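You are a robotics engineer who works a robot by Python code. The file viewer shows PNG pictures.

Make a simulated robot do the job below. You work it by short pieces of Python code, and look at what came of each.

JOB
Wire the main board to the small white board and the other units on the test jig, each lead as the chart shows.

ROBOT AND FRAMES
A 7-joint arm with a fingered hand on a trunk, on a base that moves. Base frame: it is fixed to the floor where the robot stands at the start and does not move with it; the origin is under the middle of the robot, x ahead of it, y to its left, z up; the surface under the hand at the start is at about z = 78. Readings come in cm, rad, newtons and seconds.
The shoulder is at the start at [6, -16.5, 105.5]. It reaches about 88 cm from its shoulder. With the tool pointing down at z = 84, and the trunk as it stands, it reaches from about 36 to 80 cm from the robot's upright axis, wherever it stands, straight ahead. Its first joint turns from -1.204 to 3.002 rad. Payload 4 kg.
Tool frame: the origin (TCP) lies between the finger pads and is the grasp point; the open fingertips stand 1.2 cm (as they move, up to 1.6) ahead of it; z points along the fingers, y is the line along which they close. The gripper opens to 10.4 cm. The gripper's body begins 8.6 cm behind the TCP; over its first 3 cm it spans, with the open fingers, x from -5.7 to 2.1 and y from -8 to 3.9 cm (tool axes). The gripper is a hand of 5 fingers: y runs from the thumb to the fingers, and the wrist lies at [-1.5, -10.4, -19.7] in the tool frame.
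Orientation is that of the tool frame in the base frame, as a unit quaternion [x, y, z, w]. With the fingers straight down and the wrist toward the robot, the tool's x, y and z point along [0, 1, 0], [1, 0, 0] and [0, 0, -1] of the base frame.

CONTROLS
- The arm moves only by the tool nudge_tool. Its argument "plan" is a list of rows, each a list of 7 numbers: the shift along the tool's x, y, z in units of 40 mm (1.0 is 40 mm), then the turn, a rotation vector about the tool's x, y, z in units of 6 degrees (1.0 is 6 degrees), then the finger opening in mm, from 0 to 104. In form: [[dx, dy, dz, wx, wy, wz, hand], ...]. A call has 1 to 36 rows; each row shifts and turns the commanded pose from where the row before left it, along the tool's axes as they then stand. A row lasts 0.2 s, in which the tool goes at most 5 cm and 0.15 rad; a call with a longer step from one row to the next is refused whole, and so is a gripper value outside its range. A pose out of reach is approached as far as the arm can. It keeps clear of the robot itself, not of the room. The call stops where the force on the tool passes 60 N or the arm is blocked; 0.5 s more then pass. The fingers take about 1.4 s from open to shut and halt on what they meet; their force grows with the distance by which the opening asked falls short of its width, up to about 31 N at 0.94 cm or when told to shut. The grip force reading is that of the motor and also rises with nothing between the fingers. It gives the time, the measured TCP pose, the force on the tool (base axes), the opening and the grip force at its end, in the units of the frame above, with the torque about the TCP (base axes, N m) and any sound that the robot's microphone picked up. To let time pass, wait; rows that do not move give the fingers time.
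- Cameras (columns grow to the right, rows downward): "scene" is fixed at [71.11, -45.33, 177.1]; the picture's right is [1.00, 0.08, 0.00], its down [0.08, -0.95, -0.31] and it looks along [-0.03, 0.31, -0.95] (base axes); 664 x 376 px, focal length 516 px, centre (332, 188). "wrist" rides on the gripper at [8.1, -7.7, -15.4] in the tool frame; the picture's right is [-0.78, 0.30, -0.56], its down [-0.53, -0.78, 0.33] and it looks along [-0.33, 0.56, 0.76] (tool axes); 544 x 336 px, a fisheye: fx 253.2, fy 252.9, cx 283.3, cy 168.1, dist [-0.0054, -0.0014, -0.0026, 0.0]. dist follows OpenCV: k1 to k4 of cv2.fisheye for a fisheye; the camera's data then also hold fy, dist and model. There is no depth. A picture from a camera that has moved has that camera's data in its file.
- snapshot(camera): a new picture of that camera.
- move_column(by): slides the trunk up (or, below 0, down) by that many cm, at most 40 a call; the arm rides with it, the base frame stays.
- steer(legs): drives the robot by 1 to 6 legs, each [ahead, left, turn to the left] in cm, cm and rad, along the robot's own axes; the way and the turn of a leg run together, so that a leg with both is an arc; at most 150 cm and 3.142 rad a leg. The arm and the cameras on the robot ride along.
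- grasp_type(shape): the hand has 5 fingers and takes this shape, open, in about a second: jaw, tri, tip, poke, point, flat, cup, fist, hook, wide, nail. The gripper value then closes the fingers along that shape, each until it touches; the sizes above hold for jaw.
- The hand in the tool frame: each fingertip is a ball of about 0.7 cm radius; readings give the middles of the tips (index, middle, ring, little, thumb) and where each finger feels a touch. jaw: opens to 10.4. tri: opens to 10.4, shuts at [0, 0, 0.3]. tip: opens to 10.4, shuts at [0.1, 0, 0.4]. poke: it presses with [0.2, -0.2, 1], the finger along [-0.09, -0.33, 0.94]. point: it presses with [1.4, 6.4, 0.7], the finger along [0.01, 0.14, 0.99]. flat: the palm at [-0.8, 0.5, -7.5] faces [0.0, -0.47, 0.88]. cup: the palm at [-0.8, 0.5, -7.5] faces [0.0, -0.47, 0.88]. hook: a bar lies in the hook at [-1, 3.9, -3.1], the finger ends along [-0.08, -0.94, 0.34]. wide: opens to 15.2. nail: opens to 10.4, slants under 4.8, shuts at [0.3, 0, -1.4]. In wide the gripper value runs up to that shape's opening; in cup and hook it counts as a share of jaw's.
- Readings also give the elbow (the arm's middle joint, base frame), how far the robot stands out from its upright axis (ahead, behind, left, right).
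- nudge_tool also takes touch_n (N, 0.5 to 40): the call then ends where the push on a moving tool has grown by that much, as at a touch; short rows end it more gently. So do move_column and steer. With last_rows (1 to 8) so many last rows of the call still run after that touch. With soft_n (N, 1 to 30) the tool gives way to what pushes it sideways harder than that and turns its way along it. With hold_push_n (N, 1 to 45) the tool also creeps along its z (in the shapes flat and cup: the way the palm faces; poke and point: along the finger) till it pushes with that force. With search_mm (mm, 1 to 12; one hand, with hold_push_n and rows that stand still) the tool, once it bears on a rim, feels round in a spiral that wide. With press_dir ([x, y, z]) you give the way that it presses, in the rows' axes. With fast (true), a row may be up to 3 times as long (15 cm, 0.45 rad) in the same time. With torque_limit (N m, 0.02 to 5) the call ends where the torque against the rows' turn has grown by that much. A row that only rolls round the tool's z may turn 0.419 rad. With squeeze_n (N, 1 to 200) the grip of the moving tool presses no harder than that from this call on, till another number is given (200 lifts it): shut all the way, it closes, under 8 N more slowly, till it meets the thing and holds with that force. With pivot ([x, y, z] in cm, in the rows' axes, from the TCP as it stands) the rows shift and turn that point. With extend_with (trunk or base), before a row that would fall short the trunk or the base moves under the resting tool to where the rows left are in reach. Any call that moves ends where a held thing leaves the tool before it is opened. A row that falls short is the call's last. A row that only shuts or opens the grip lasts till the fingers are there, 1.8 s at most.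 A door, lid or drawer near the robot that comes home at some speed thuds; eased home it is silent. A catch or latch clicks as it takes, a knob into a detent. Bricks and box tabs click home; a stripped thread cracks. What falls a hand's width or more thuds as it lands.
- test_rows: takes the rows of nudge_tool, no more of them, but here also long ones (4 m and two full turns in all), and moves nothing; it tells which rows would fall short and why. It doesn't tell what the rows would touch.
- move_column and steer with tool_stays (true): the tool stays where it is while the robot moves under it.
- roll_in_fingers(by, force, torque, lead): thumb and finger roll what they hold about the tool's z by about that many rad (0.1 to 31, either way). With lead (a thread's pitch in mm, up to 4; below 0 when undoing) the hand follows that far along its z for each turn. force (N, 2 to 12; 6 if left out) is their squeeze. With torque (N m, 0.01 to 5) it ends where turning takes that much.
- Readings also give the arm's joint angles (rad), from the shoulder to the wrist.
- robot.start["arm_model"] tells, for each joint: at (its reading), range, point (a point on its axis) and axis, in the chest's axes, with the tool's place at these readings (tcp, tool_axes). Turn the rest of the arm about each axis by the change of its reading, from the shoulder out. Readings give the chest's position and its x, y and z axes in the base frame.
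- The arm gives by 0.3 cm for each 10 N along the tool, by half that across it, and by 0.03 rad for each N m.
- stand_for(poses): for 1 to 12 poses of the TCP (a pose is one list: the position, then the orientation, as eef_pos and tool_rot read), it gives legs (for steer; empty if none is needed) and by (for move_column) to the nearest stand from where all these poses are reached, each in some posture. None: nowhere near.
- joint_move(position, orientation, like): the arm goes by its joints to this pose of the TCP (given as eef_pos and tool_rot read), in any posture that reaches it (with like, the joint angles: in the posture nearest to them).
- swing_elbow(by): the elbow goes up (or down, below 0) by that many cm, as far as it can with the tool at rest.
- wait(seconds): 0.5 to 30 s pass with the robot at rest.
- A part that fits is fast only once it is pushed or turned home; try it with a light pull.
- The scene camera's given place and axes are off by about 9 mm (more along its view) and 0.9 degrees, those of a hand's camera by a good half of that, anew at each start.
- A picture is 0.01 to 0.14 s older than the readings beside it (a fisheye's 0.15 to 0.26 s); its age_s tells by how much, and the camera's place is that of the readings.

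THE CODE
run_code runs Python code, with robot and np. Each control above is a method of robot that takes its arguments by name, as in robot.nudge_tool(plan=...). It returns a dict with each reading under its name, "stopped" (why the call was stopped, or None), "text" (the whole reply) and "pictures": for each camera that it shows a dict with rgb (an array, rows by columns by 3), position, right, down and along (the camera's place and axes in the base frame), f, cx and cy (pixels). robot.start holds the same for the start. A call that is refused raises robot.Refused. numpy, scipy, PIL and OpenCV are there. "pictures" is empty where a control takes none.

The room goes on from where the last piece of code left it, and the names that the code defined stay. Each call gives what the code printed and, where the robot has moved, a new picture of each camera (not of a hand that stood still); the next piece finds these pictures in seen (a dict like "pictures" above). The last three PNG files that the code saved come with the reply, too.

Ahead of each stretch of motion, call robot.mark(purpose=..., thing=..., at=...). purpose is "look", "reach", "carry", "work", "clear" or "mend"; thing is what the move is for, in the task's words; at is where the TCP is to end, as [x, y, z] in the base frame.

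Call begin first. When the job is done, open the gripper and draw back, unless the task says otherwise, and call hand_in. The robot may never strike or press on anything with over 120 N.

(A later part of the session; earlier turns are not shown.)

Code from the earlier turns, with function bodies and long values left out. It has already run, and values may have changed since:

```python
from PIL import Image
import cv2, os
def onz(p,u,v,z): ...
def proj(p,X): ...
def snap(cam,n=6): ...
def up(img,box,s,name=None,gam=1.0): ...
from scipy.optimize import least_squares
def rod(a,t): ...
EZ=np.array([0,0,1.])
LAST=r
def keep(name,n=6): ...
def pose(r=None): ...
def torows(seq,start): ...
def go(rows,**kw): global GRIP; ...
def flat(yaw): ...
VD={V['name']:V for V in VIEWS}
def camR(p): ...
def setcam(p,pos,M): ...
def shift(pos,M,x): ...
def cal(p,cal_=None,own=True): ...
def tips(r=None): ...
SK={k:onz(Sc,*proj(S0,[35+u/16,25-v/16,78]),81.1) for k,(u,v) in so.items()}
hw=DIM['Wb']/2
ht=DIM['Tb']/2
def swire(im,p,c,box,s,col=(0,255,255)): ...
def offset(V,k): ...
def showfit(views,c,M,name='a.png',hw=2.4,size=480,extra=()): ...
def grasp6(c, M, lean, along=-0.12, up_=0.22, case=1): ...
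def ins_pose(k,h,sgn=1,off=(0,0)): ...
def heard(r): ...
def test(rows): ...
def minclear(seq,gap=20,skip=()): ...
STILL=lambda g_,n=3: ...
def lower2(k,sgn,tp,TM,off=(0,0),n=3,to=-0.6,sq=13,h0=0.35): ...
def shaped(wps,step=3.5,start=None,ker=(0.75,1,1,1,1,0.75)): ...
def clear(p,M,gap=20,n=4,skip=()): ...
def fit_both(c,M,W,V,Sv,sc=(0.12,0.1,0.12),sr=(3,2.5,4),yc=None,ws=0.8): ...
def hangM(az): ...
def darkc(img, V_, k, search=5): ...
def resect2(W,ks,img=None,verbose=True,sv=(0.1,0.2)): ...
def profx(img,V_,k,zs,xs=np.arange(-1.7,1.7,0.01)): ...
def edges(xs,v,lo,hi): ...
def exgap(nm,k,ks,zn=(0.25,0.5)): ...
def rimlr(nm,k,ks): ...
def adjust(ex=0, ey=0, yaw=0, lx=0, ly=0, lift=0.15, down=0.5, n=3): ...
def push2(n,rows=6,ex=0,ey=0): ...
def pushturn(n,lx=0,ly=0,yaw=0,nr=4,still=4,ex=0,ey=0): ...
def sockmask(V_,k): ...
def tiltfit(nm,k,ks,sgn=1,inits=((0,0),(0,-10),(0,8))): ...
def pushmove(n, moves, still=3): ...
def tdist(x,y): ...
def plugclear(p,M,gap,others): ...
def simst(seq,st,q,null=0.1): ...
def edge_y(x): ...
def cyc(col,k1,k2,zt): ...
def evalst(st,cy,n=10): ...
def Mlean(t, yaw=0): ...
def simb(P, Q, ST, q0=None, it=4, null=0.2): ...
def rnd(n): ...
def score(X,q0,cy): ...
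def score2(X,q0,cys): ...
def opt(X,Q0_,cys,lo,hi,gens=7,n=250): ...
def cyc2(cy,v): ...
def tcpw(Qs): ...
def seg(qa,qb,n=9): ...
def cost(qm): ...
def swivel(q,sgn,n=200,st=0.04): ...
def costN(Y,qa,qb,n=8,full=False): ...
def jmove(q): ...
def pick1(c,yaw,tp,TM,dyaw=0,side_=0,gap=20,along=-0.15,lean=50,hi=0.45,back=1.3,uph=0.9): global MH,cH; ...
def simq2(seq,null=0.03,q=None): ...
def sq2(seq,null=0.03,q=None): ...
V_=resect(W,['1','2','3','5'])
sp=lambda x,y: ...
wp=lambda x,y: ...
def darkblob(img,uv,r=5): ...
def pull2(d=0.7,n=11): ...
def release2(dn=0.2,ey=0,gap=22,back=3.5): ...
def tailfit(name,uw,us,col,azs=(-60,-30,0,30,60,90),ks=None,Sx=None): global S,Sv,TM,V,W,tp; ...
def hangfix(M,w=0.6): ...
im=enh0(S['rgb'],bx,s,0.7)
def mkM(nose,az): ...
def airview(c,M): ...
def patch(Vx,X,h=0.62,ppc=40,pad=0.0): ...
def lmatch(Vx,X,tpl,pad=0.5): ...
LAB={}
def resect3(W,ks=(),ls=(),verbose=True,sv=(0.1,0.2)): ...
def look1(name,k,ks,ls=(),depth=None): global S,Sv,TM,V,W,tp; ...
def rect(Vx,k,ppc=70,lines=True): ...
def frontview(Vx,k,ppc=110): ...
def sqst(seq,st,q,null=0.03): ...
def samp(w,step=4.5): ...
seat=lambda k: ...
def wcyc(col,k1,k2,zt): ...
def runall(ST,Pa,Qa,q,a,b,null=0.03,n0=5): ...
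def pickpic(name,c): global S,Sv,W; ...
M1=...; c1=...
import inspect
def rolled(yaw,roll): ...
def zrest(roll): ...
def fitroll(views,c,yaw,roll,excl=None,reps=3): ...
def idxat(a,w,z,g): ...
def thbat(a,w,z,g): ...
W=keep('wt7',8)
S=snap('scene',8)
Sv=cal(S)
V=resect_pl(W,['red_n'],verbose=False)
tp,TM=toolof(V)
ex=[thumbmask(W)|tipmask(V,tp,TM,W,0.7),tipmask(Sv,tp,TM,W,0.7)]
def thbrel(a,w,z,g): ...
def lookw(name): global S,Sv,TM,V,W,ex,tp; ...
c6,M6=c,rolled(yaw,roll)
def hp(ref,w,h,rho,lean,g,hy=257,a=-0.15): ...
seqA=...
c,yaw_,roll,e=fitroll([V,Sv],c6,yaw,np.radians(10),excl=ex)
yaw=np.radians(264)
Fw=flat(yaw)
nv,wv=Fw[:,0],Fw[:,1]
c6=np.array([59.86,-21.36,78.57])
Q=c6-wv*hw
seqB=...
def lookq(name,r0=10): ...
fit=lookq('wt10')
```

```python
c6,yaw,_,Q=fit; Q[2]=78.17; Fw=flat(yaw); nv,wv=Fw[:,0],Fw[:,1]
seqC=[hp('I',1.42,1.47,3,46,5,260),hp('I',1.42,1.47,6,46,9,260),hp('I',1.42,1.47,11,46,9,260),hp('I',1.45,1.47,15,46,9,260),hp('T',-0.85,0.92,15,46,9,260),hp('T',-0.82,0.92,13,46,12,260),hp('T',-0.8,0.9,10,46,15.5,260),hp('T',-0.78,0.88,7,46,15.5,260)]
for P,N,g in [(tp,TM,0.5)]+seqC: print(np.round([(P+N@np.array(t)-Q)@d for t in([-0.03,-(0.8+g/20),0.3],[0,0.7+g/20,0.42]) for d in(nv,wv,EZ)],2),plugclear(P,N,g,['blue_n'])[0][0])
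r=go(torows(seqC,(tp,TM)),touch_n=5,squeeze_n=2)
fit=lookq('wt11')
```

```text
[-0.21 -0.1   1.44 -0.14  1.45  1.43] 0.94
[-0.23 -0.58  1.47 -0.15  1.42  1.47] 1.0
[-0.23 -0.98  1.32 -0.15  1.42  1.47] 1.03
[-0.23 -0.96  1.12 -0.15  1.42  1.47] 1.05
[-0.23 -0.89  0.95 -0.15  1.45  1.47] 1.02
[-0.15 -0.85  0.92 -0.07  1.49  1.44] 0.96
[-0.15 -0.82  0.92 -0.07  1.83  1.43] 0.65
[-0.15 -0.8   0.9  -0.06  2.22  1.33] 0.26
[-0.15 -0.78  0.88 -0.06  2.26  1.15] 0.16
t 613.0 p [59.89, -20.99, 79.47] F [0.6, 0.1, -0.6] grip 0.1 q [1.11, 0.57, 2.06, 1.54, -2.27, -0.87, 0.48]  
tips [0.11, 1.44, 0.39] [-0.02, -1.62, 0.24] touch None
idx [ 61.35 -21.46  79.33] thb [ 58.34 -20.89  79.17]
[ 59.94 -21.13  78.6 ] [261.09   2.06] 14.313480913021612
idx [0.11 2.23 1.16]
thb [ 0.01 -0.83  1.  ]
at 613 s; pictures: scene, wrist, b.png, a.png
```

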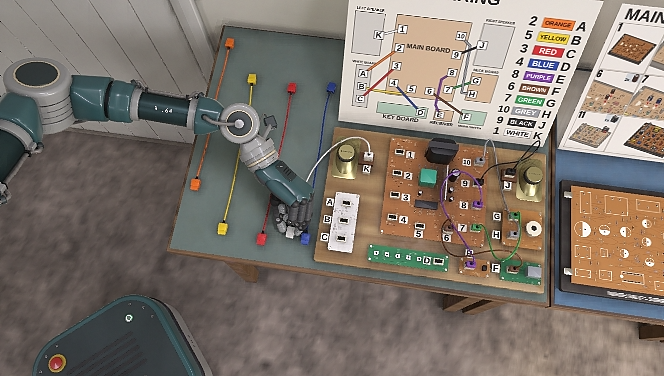

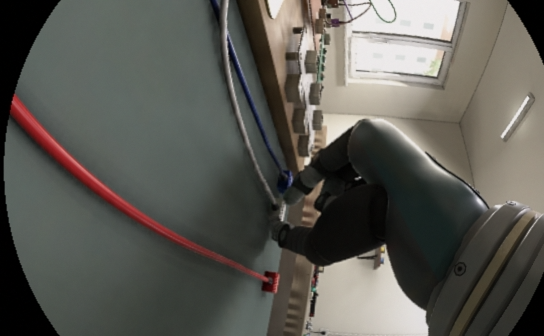

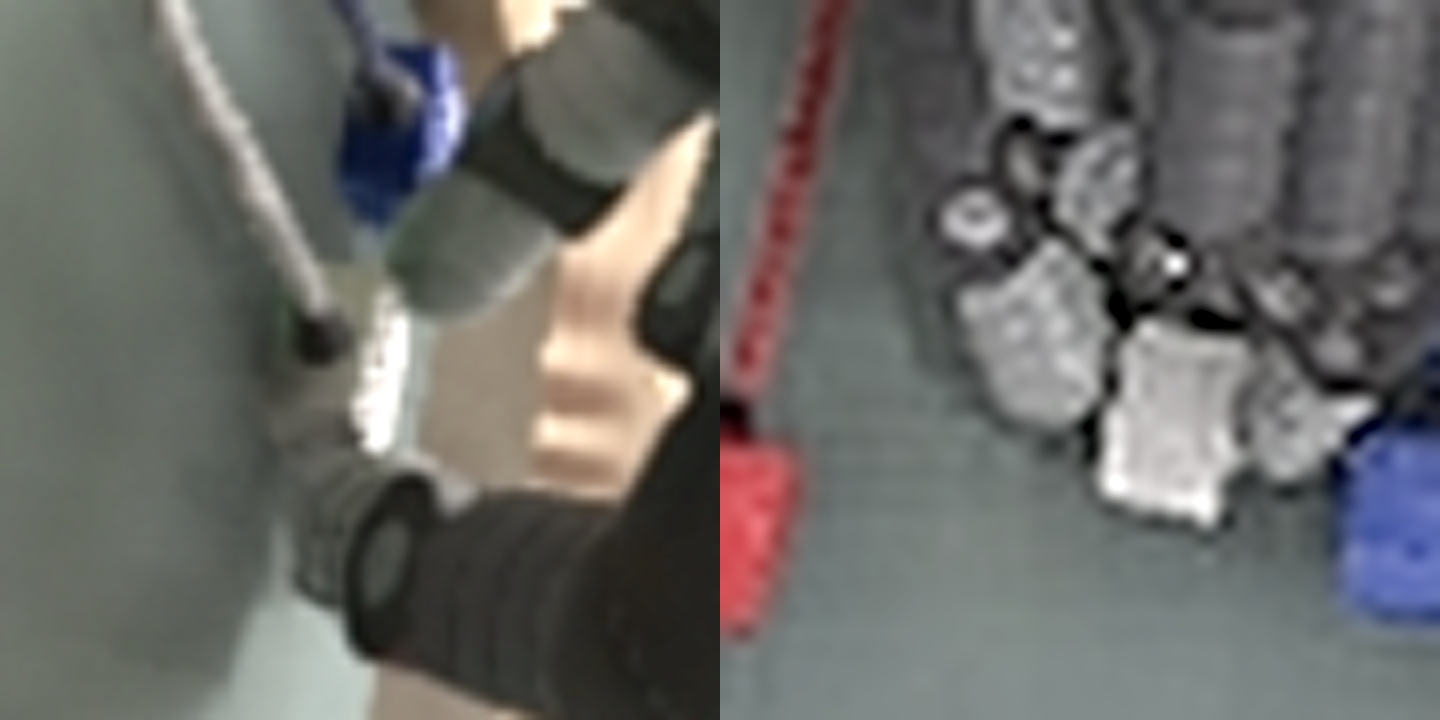

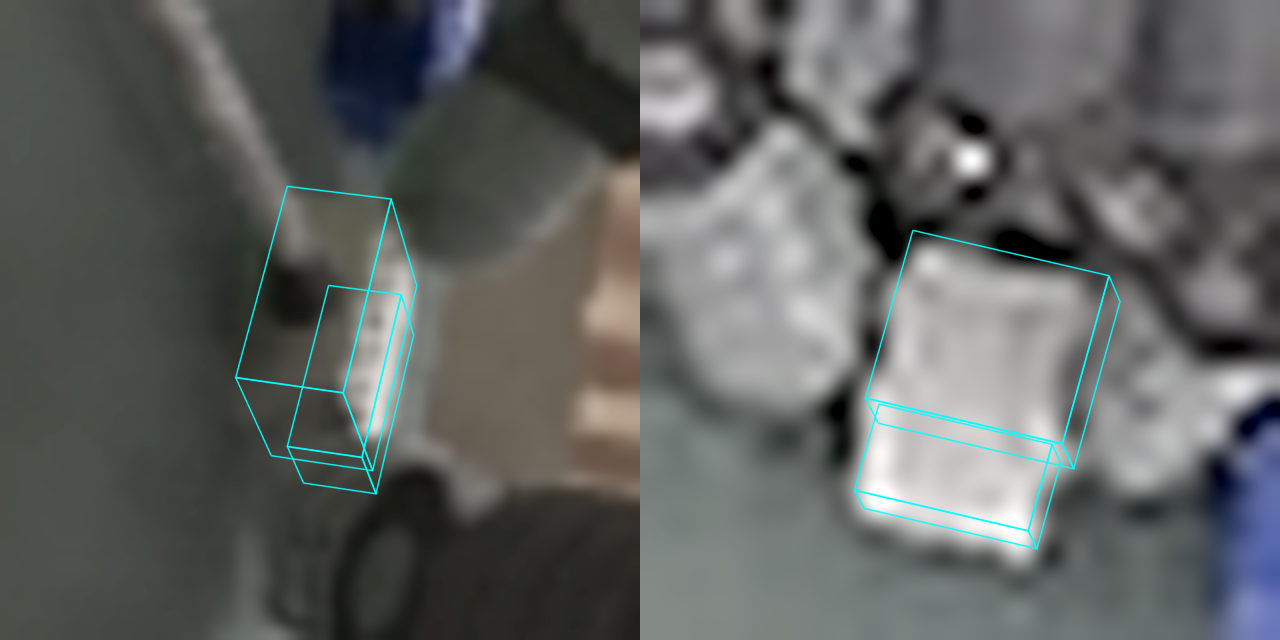

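```python
c6=np.array([59.91,-21.24,78.57]); yaw=np.radians(261); Fw=flat(yaw); nv,wv=Fw[:,0],Fw[:,1]; Q=c6-wv*hw; Q[2]=78.17
robot.mark(purpose='reach',thing='free plug of the white lead',at=[59.9,-21.0,79.1])
seqD=[hp('T',-0.85,0.9,4,47,15.5,260,-0.17),hp('T',-0.86,0.84,2,48,15.5,261,-0.2),hp('T',-0.86,0.74,2,48,15.5,261,-0.2),hp('T',-0.86,0.64,2,48,15.5,261,-0.2)]
r=go(torows(seqD,(tp,TM)),touch_n=2.2,squeeze_n=2)
fit=lookq('wt12',3)
```

```text
t 614.1 p [59.86, -20.71, 79.04] F [-0.1, 0.6, 0.6] grip 0.1 q [1.12, 0.6, 2.08, 1.51, -2.29, -0.88, 0.41]  
tips [0.11, 1.49, 0.33] [-0.02, -1.62, 0.24] touch [None, None, None, None, [0.16, -1.65, 1.06]]
idx [ 61.32 -21.15  78.97] thb [ 58.24 -20.68  79.  ]
[ 59.81 -21.07  78.59] [260.89  -1.39] 14.944143424964961
idx [-0.17  2.31  0.76]
thb [-0.13 -0.8   0.79]
at 614 s; pictures: scene, wrist, b.png, a.png
```

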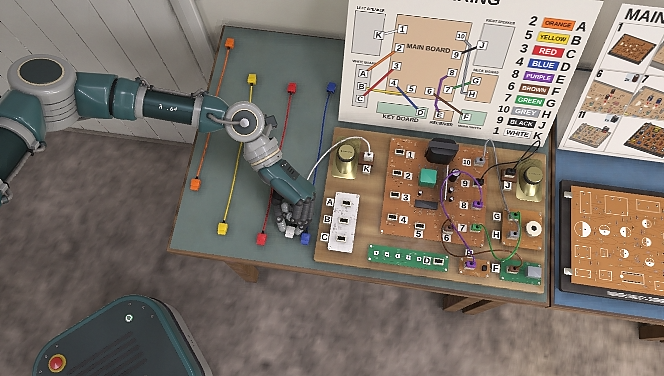

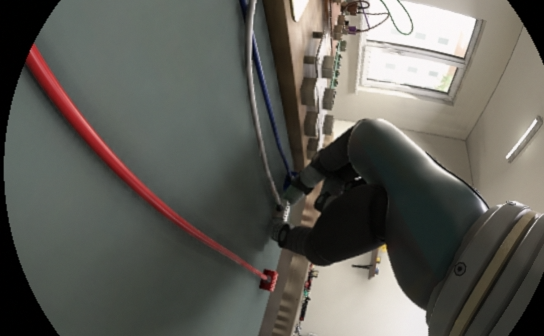

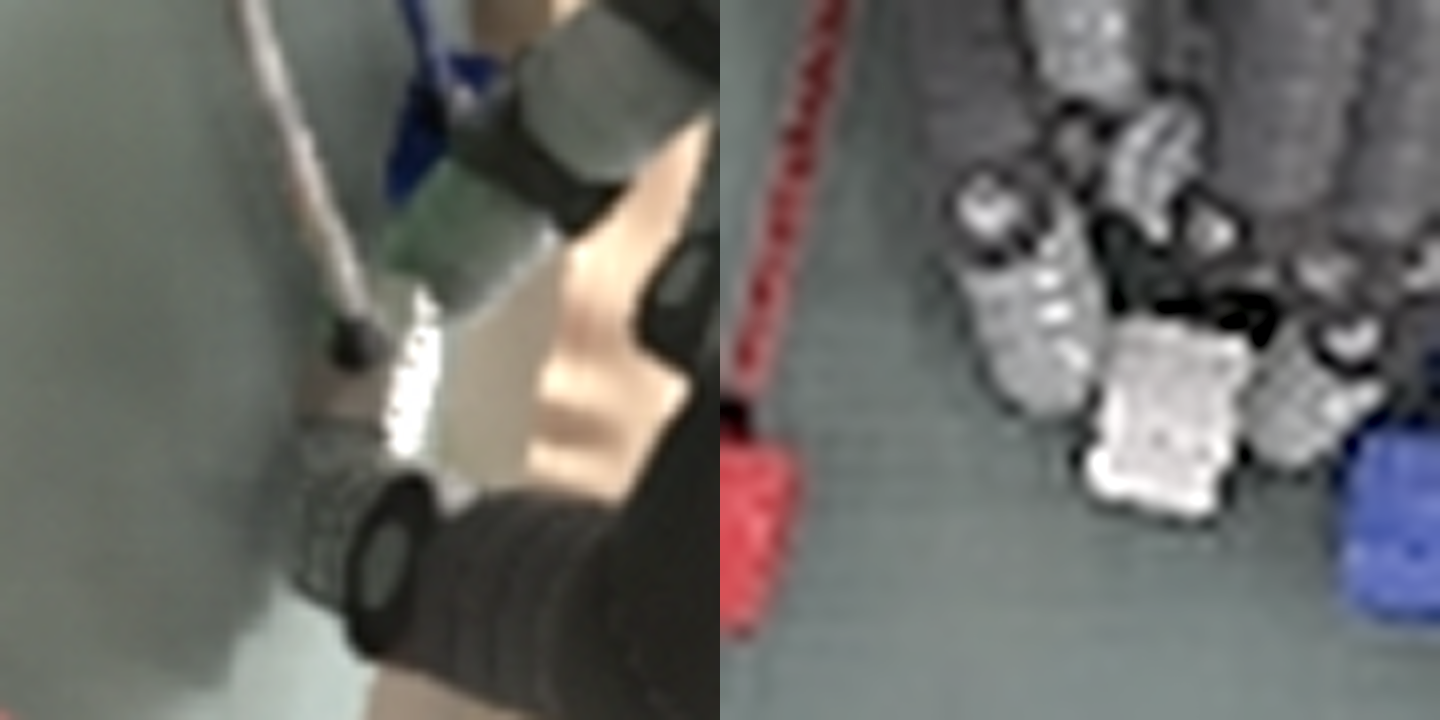

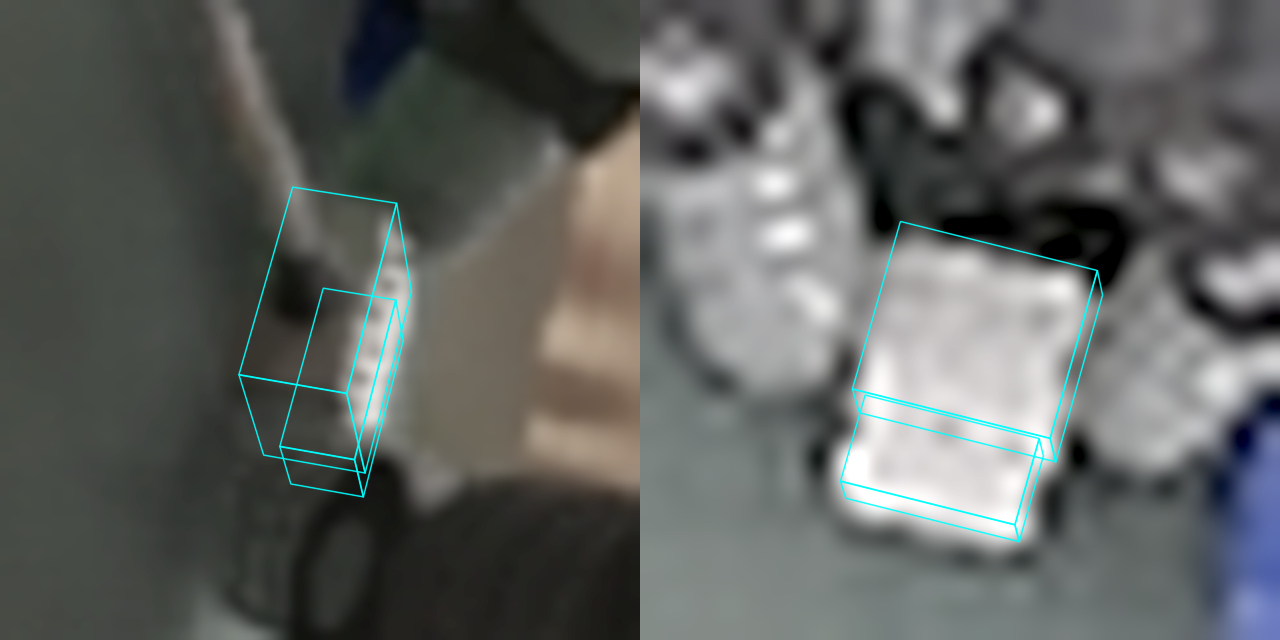

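```python
c6=np.array([59.83,-21.17,78.57]); cH=TM.T@(c6-tp); MH=TM.T@flat(np.radians(261)); print(cH,MH)
r=go([[0]*7]+STILL(0,1),squeeze_n=12.5); tips(); print(LAST['finger_gap'])
p0,M0=pose(); ph,Mh=ins_pose('1',1.0,1)
wps=[(p0+[0.1,0.4,2.0],M0,0),((63.5,-19.0,86.5),Mlean(0.3,-4),0),((72,-17,89),Mlean(0.75),0),((79.5,-12.0,88),Mlean(0.97),0),(ph+[0,-1.0,1.6],Mh,0),(ph,Mh,0)]
rows,seq=shaped(wps,step=3.0); print(len(rows),minclear(seq[3:],10)); _=sq2(seq); print(test(rows),ph,clear(*ins_pose('1',-0.9,1),10,4,('S1',)))
LASTM=flat(np.radians(261)); pickpic('wt13',c6)
```

```text
[0.2  0.01 0.75] [[-0.66  0.03 -0.75]
 [-0.    1.    0.04]
 [ 0.75  0.03 -0.66]]
t 615.0 p [59.85, -20.78, 79.11] F [0.5, 0.0, -0.6] grip 5.2 q [1.12, 0.6, 2.08, 1.51, -2.29, -0.88, 0.41]  
tips [0.1, 1.18, 0.39] [-0.09, -1.52, 0.3] touch [[0.06, 0.68, 0.36], None, None, None, [-0.03, -0.89, 0.27]]
1.03
24 (1.64, 'S1', 'nail', 20)
n 24 min 0.51 at 0 [ 1.11  0.59  2.06  1.5  -2.27 -0.9   0.4 ] end 0.72 [ 2.03  1.35  1.84  1.25 -0.64 -0.66 -0.86] err 0.00 min|q6| 0.62 elbow z 101
True [79.77 -4.67 83.93] [(1.16, 'main', 'litK'), (1.2, 'green', 'rngK'), (1.35, 'S3', 'litK'), (1.41, 'S2', 'rng')]
at 615 s; pictures: scene, wrist, a.png
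```

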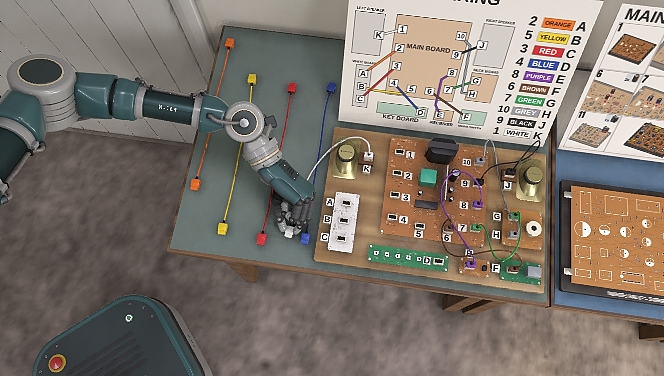

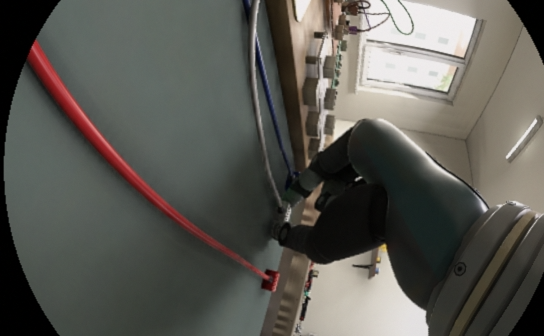

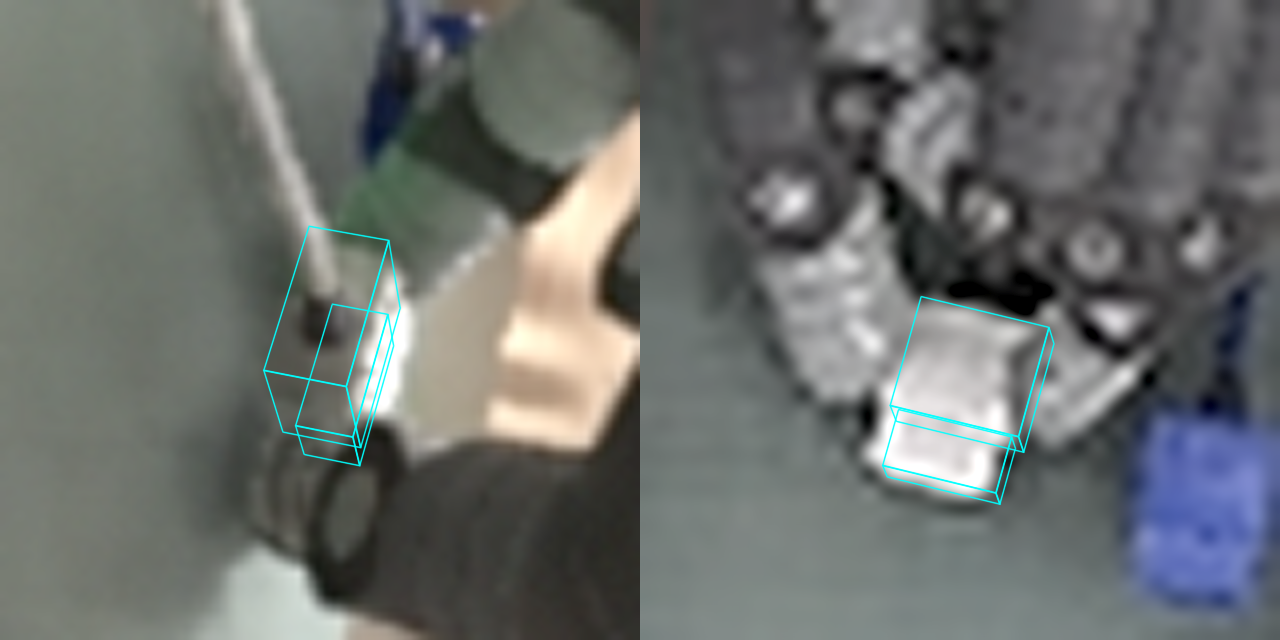

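```python
robot.mark(purpose='carry',thing='white lead to socket 1',at=[float(v) for v in ph])
r=go(rows); tips()
KS1=['1','2','3','4','5']; LS1=['1','2','3','4','5','K','A','B']
W=keep('w1a',10); VD['w1a']=W; S=snap('scene',10); Sv=cal(S); V=resect3(W,KS1,LS1)
ft=np.array(LAST['fingertips']); c1,M1=fit_both(cH,MH,W,V,Sv,sr=(3,6,4),yc=(ft[0,1]+ft[4,1])/2+0.015); print(c1,M1)
```

```text
t 620.8 p [79.86, -4.78, 83.95] F [-0.8, -0.8, 0.5] grip 5.3 q [2.29, 1.35, 1.66, 1.26, -0.65, -0.64, -0.94]  
tips [0.12, 1.22, 0.44] [0.02, -1.33, 0.3] touch [[-0.04, 0.85, 0.42], None, None, None, [-0.06, -0.72, 0.34]]
Traceback (most recent call last):
  File "code362", line 4, in <module>
    W=keep('w1a',10); VD['w1a']=W; S=snap('scene',10); Sv=cal(S); V=resect3(W,KS1,LS1)
                                                                    ~~~~~~~^^^^^^^^^^^
  File "code310", line 12, in resect3
    sol=least_squares(lambda x:np.r_[((proj(cam(x),P)-U)/0.25).ravel(),x/np.repeat(sv,3)],np.zeros(6),loss='soft_l1',f_scale=1.5)
  File "code310", line 12, in <lambda>
    sol=least_squares(lambda x:np.r_[((proj(cam(x),P)-U)/0.25).ravel(),x/np.repeat(sv,3)],np.zeros(6),loss='soft_l1',f_scale=1.5)
                                       ~~~~^^^^^^^^^^
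  File "code2", line 20, in proj
    X=np.asarray(X,float); d=X-np.array(p['position'])
                             ~^~~~~~~~~~~~~~~~~~~~~~~~
ValueError: operands could not be broadcast together with shapes (0,) (3,)
at 621 s; pictures: scene, wrist
```

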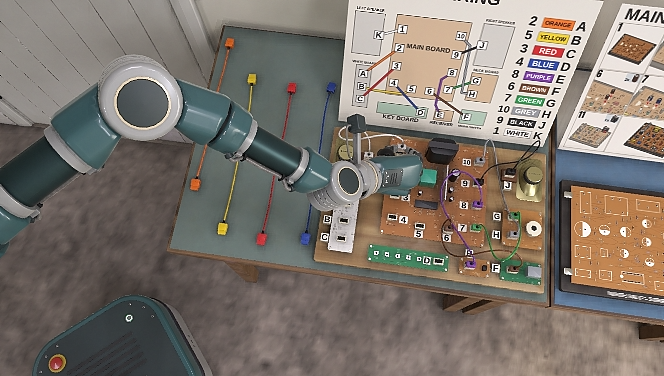

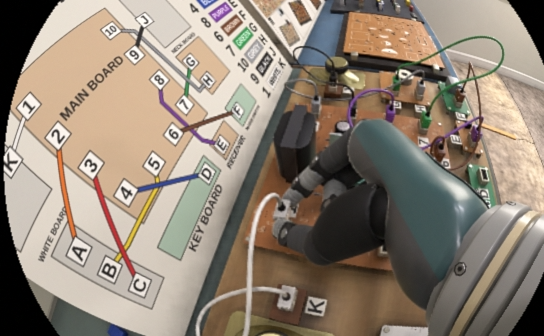

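```python
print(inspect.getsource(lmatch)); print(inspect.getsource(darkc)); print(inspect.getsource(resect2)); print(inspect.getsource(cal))
V_=cal(W,own=False)
for k in LAB:
    try:
        m,e=lmatch(V_,*LAB[k]); print(k,np.round(proj(V_,LAB[k][0]),1),np.round(m-proj(V_,LAB[k][0]),1),round(e,2))
    except Exception as ex_: print(k,ex_)
im=up(W['rgb'],(230,170,340,336),7,None,0.9).copy(); swire(im,V_,SK['1'],(230,170,340,336),7,(0,0,255)); swire(im,V_,SK['K'],(230,170,340,336),7,(0,0,255)); Image.fromarray(im).save('a.png')
```

```text
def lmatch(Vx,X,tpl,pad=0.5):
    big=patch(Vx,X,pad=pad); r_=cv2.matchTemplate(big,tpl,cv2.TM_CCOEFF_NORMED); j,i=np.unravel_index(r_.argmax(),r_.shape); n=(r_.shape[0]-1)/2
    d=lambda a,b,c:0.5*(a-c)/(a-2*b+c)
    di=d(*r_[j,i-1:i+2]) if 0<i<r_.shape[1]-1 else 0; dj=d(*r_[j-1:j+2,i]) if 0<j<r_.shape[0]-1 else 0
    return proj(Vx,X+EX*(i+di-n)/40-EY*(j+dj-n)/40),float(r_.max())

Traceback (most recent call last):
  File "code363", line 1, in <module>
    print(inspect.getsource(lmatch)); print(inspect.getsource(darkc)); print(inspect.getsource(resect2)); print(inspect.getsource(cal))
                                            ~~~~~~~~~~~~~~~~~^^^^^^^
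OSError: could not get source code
at 621 s; pictures: none, as the robot has not moved
```

```python
V_=cal(W,own=False)
for k in LAB:
    try:
        m,e=lmatch(V_,*LAB[k]); print(k,np.round(proj(V_,LAB[k][0]),1),np.round(m-proj(V_,LAB[k][0]),1),round(e,2))
    except Exception as ex_: print(k,ex_)
im=up(W['rgb'],(230,170,340,336),7,None,0.9).copy(); swire(im,V_,SK['1'],(230,170,340,336),7,(0,0,255)); swire(im,V_,SK['K'],(230,170,340,336),7,(0,0,255)); Image.fromarray(im).save('a.png')
print(resect3(VD['wK8'],['K','A','B','1','2','3'],['K','A','B','1','2','3'])['position'])
```

```text
F [460.2 115.7] [0.4 0. ] 0.72
G [395.7 104.3] [-0.1 -0.3] 0.42
H [420.1 108.4] [ 0.  -0.1] 0.67
7 [423.3 142.1] [-0.4 -0.6] 0.79
8 [387.7 136.1] [-4.   2.4] 0.07
9 [350.6 130.6] [-4.1  2.5] 0.31
1 [290.1 208.5] [-4.2 -0.5] 0.47
2 [338.3 216.5] [-1.4  4.3] 0.09
3 [385.7 223.9] [ 2.2 -2.6] 0.03
4 [430.2 229.9] [4.6 1.1] -0.02
5 [450. 204.] [ 3.6 -1.4] 0.32
K [316.5 306.2] [-0.7  0.7] 0.81
A [395.1 389.4] [-7.5  5.4] 0.0
B [434.  388.1] [-6.7  5.7] 0.0
C [468.2 383.7] [-5.8  5.9] 0.0
D [483.1 192.9] [ 0.5 -0.1] 0.66
resect3  K(-0.38) A(-0.56) B(-0.36) 1(-0.94) 2(-0.23) 3(-0.26) LK(0.37) LA(0.87) LB(0.70) L1(0.98) L2(0.15) L3(-0.04) res [0. 0. 0.]
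[65.74 -7.86 99.47]
at 621 s; pictures: a.png
```

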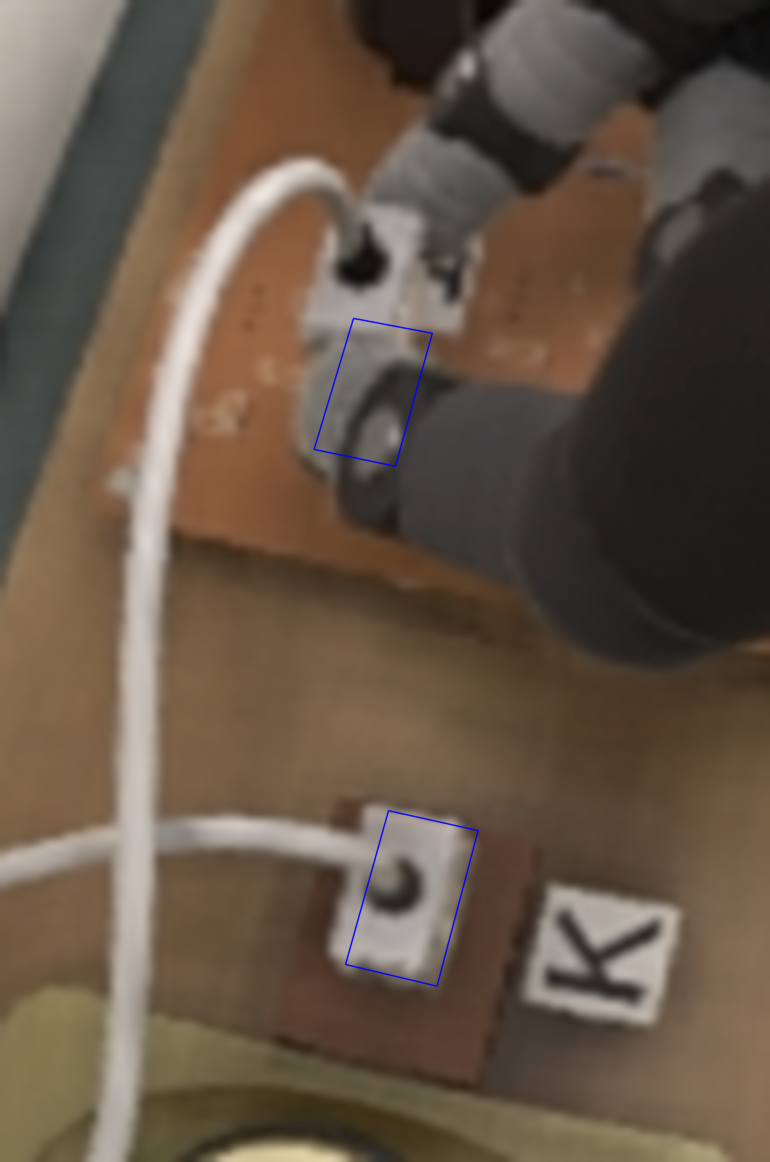

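```python
V8=resect3(VD['wK8'],['1'],['1','A'],verbose=False)
Xm=onz(V_,230+200/7-0.5,170+430/7-0.5,80.2); print(Xm)
LAB['m1']=(Xm,patch(V8,Xm,pad=0)); print(lmatch(V_,*LAB['m1']),proj(V_,Xm))
LTH={'K':0.7,'7':0.7,'F':0.7,'D':0.7,'m1':0.6}
def resect3(W,ks=(),ls=(),verbose=True,sv=(0.1,0.2)):
    V_=cal(W,own=False); P=[];U=[];s=''
    for k in ks:
        m,e=darkc(W['rgb'],V_,k)
        if e<-0.8: P.append(SK[k]); U.append(m)
        s+=' %s(%.2f)'%(k,e)
    for k in ls:
        m,e=lmatch(V_,*LAB[k])
        if e>LTH.get(k,0.85): P.append(LAB[k][0]); U.append(m)
        s+=' L%s(%.2f)'%(k,e)
    if not P: print('no landmarks',s); return V_
    P=np.array(P);U=np.array(U); cam=lambda x:setcam(V_,*shift(V_['position'],camR(V_),x))
    sol=least_squares(lambda x:np.r_[((proj(cam(x),P)-U)/0.25).ravel(),x/np.repeat(sv,3)],np.zeros(6),loss='soft_l1',f_scale=1.5)
    if verbose: print('resect3',s,'res',np.round(np.linalg.norm(proj(cam(sol.x),P)-U,axis=1),1))
    return cam(sol.x)
KS1=[]; LS1=['K','m1','7','F','D']
V=resect3(W,KS1,LS1)
ft=np.array(LAST['fingertips']); c1,M1=fit_both(cH,MH,W,V,Sv,sr=(3,6,4),yc=(ft[0,1]+ft[4,1])/2+0.015); print(c1,M1)
Image.fromarray(np.hstack([cv2.resize(np.uint8(np.clip(t,0,255)),(400,400)) for t in(LAB['m1'][1],patch(V,Xm,pad=0),LAB['K'][1],patch(V,LAB['K'][0],pad=0))])).save('b.png')
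```

```text
[79.3  -1.74 80.2 ]
(array([251.25, 234.65]), 0.07673881202936172) [258.07 230.93]
resect3  LK(0.81) Lm1(0.08) L7(0.79) LF(0.72) LD(0.66) res [0.1 0.6 0.4]
both dx [ 0.03 -0.03 -0.17  0.59 -0.47  3.3   0.   -0.01  0.  ] e [np.float64(10.8), np.float64(18.3)]
[ 0.22 -0.03  0.58] [[-0.67  0.06 -0.74]
 [ 0.06  1.    0.03]
 [ 0.74 -0.02 -0.67]]
at 621 s; pictures: a.png, b.png
```

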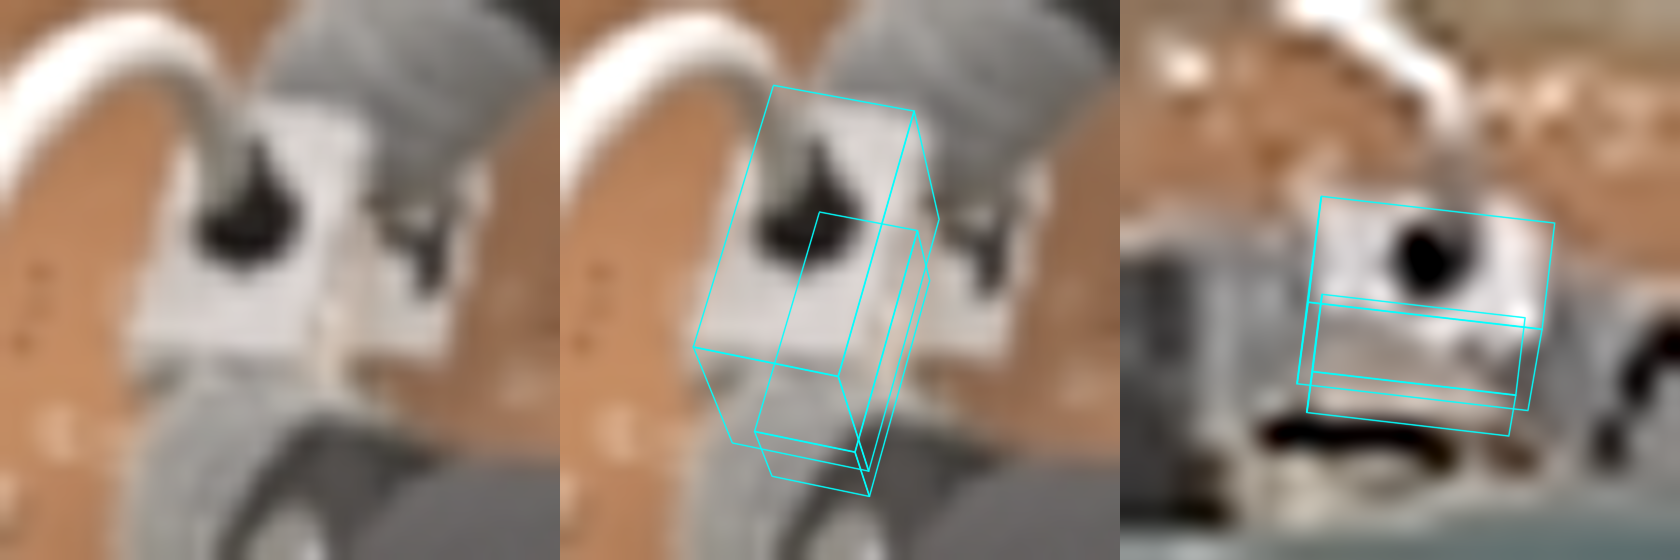

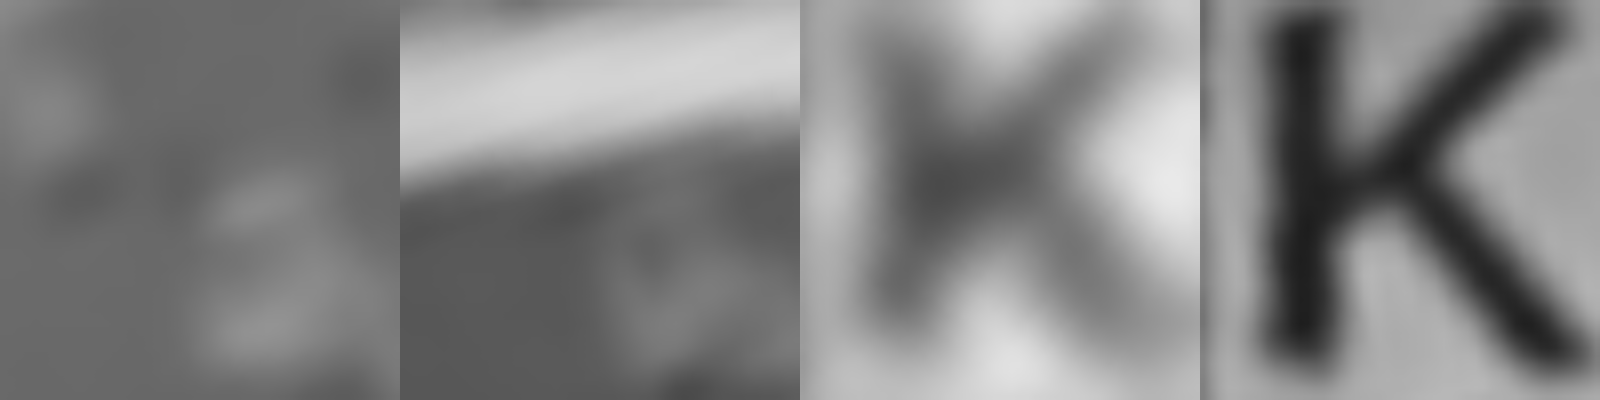

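```python
LS1=['K','7','F','D']
cH=c1; MH=M1@rod(np.array([0,0,1.]),np.radians(-1.7))
tp,TM=offset(V,'1')
robot.mark(purpose='work',thing='white plug into socket 1',at=[float(v) for v in ins_pose('1',-0.9,1)[0]])
zr=lower2('1',1,tp,TM)
look1('w1b','1',KS1,LS1)
```

```text
nose tip - socket (ex,ey,z): 0.17 -0.25 1.07  nose lean x 1.6 y -0.4 yaw -0.6  tool-reading [ 0.07 -0.05 -0.09]
t 623.6 p [79.72, -4.57, 82.68] F [0.1, 0.1, 1.5] grip 8.8 q [2.31, 1.38, 1.67, 1.23, -0.7, -0.64, -0.89]  STOP stopped in row 12: the force on the tool changed by as much 
depth -0.20 []
nose tip - socket (ex,ey,z): -0.11 0.06 -0.08  nose lean x -0.4 y 0.2 yaw -0.2  tool-reading [0.   0.05 0.02]
tips [0.14, 1.17, 0.41] [0.02, -1.33, 0.3] touch [[-0.01, 0.67, 0.34], None, None, None, [0.01, -0.83, 0.36]]
at 624 s; pictures: scene, wrist, a.png
```

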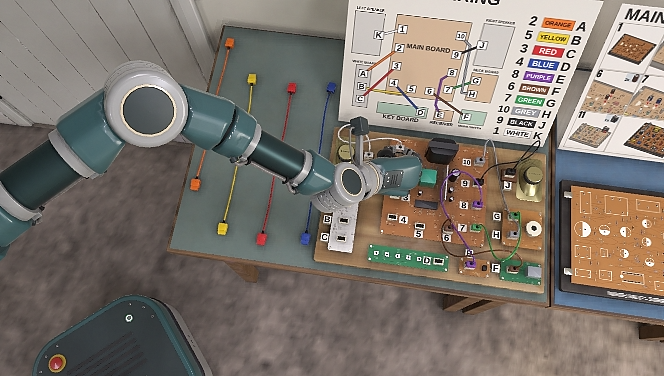

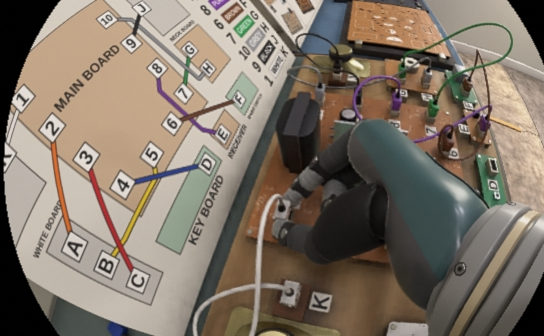

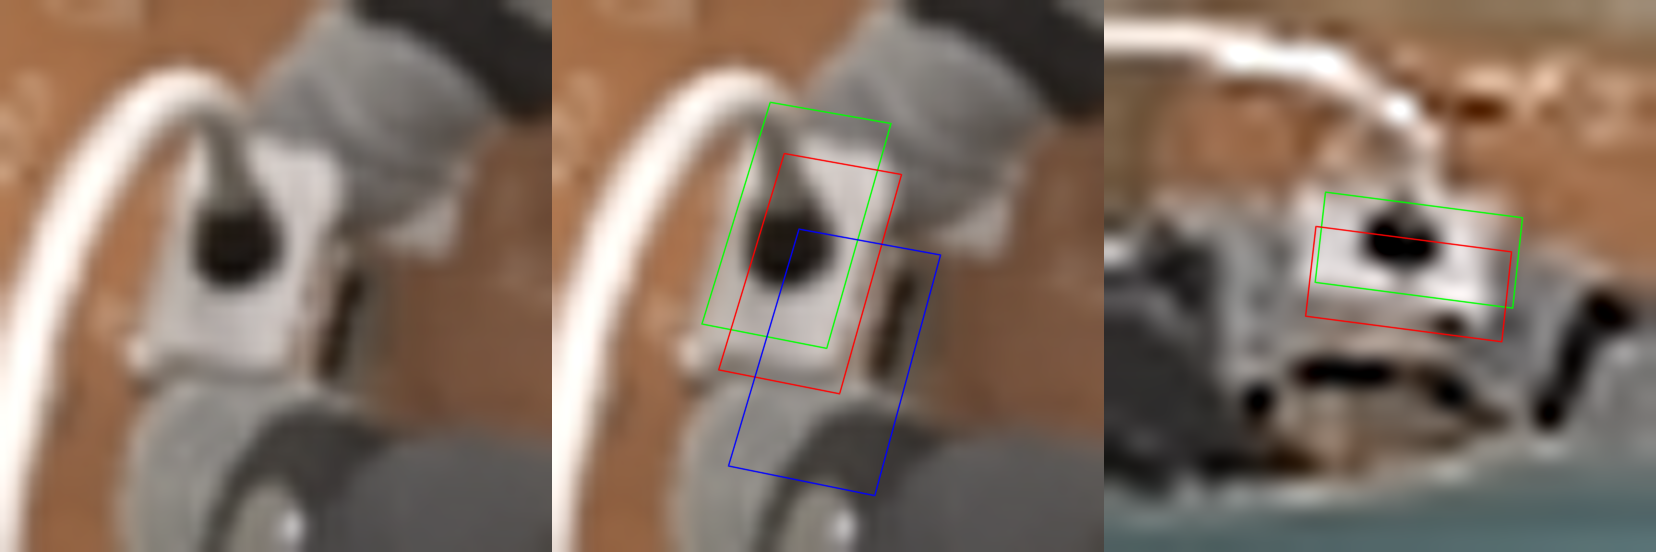

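```python
ft=np.array(LAST['fingertips']); c1,M1=fit_both(cH,MH,W,V,Sv,sr=(3,5,3),yc=(ft[0,1]+ft[4,1])/2+0.015); print(c1,M1)
cH0,MH0=cH,MH; cH,MH=c1,M1; tp,TM=offset(V,'1')
```

```text
both dx [ 0.06 -0.09  0.01 -1.71  6.17 -0.43  0.04  0.01  0.01] e [np.float64(10.7), np.float64(17.3)]
[ 0.28 -0.12  0.59] [[-0.59  0.06 -0.81]
 [ 0.01  1.    0.06]
 [ 0.81  0.03 -0.59]]
nose tip - socket (ex,ey,z): -0.21 0.27 -0.04  nose lean x -0.9 y 6.3 yaw 1.5  tool-reading [0.   0.05 0.02]
at 624 s; pictures: a.png
```

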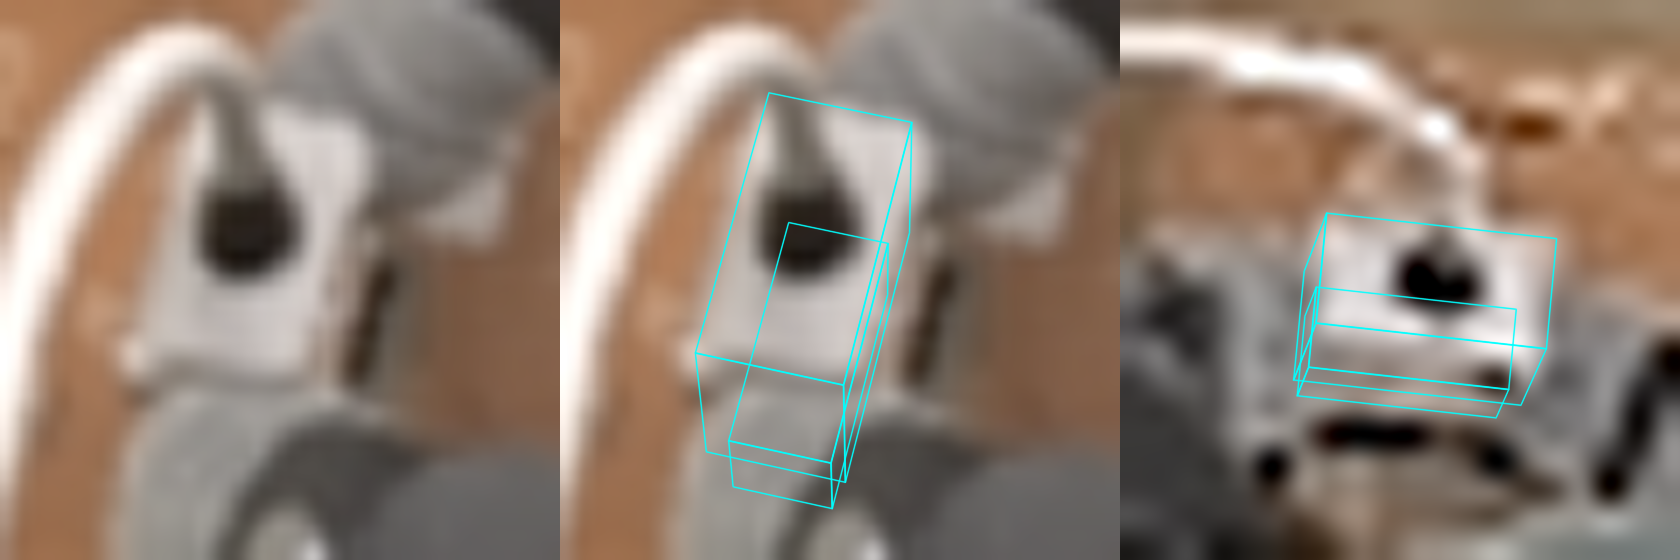

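```python
r=adjust(ex=0.18,ey=-0.21,ly=-4.5,yaw=-1,lift=0.15,down=0.6,n=3.5); print(heard(r))
look1('w1c','1',KS1,LS1)
```

```text
t 626.1 p [79.79, -4.81, 82.59] F [0.3, 0.0, 2.2] grip 11.8 q [2.3, 1.36, 1.67, 1.22, -0.78, -0.56, -0.85]  STOP stopped in row 10: the force on the tool changed by as much 
nose moved ex 0.10 ey -0.36 z -0.14
[]
nose tip - socket (ex,ey,z): -0.05 0.02 -0.23  nose lean x -0.7 y 2.0 yaw 0.6  tool-reading [ 0.07  0.17 -0.03]
tips [0.14, 1.17, 0.41] [0.0, -1.35, 0.26] touch [[0.15, 0.78, 0.42], None, None, None, [0.02, -0.75, 0.35]]
at 626 s; pictures: scene, wrist, a.png
```

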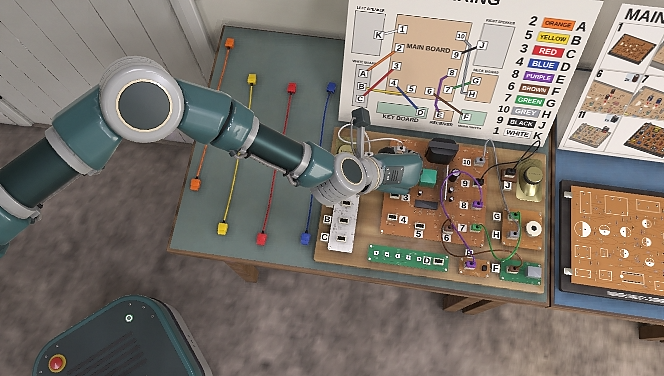

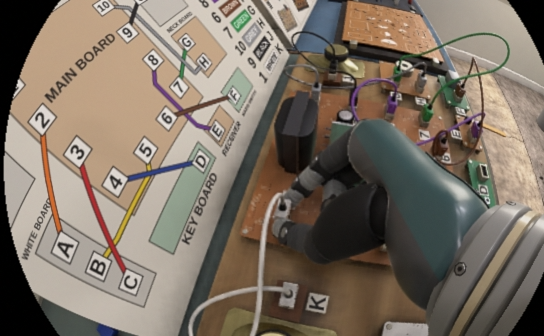

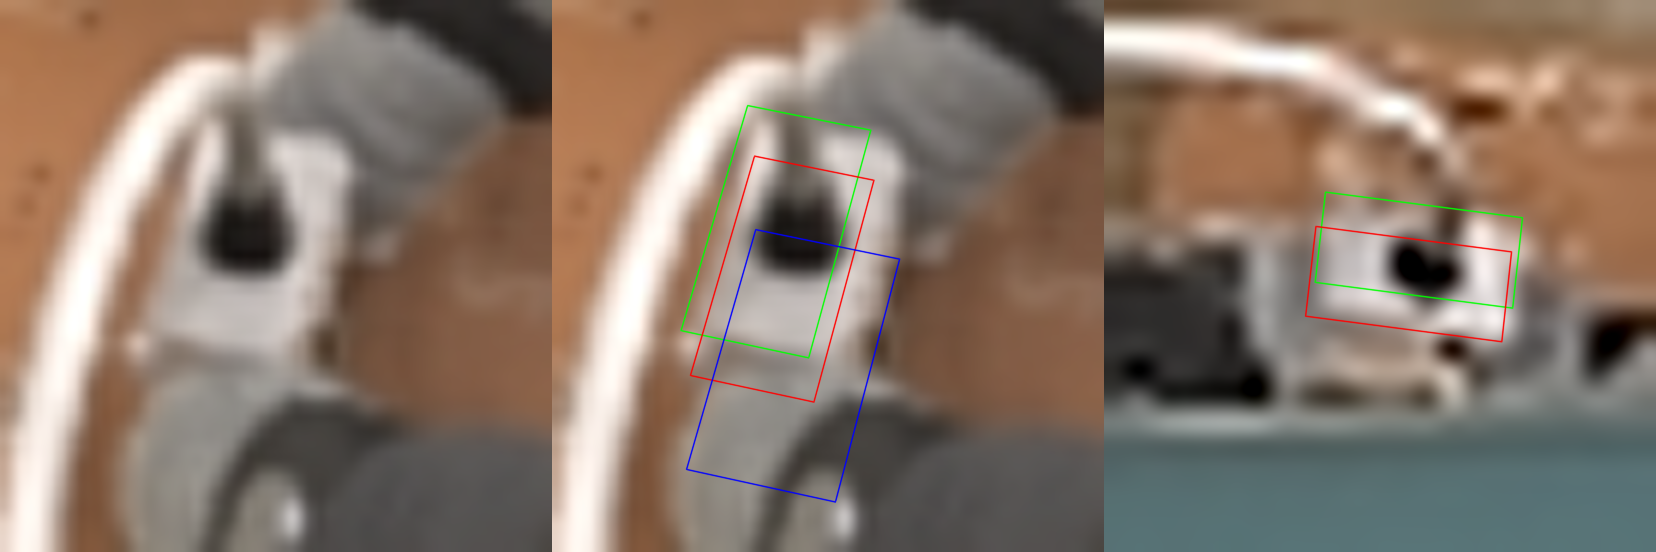

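```python
zr=pose()[0][2]+0.23
r=pushmove(12,[(0,0,0),(0,0,0),(0,0,0),(0,-0.03,0),(0,-0.06,0),(0,-0.09,0)],4); print(heard(r))
look1('w1d','1',KS1,LS1,depth=0.9)
```

```text
t 628.4 p [79.89, -4.77, 81.87] F [0.3, -0.4, 8.0] grip 13.2 q [2.3, 1.38, 1.69, 1.2, -0.76, -0.55, -0.88] ['heard: snap'] 
push 12: depth -0.95 moved ex 0.10 ey 0.05 dz -0.72
['heard: snap']
nose tip - socket (ex,ey,z): -0.03 0.01 -0.91  nose lean x -0.6 y 2.1 yaw 0.6  tool-reading [-0.01  0.11  0.01]
tips [0.14, 1.17, 0.41] [0.11, -1.24, 0.31] touch [[0.1, 0.84, 0.4], None, None, None, [0.24, -0.79, 0.31]]
at 628 s; pictures: scene, wrist, a.png
```

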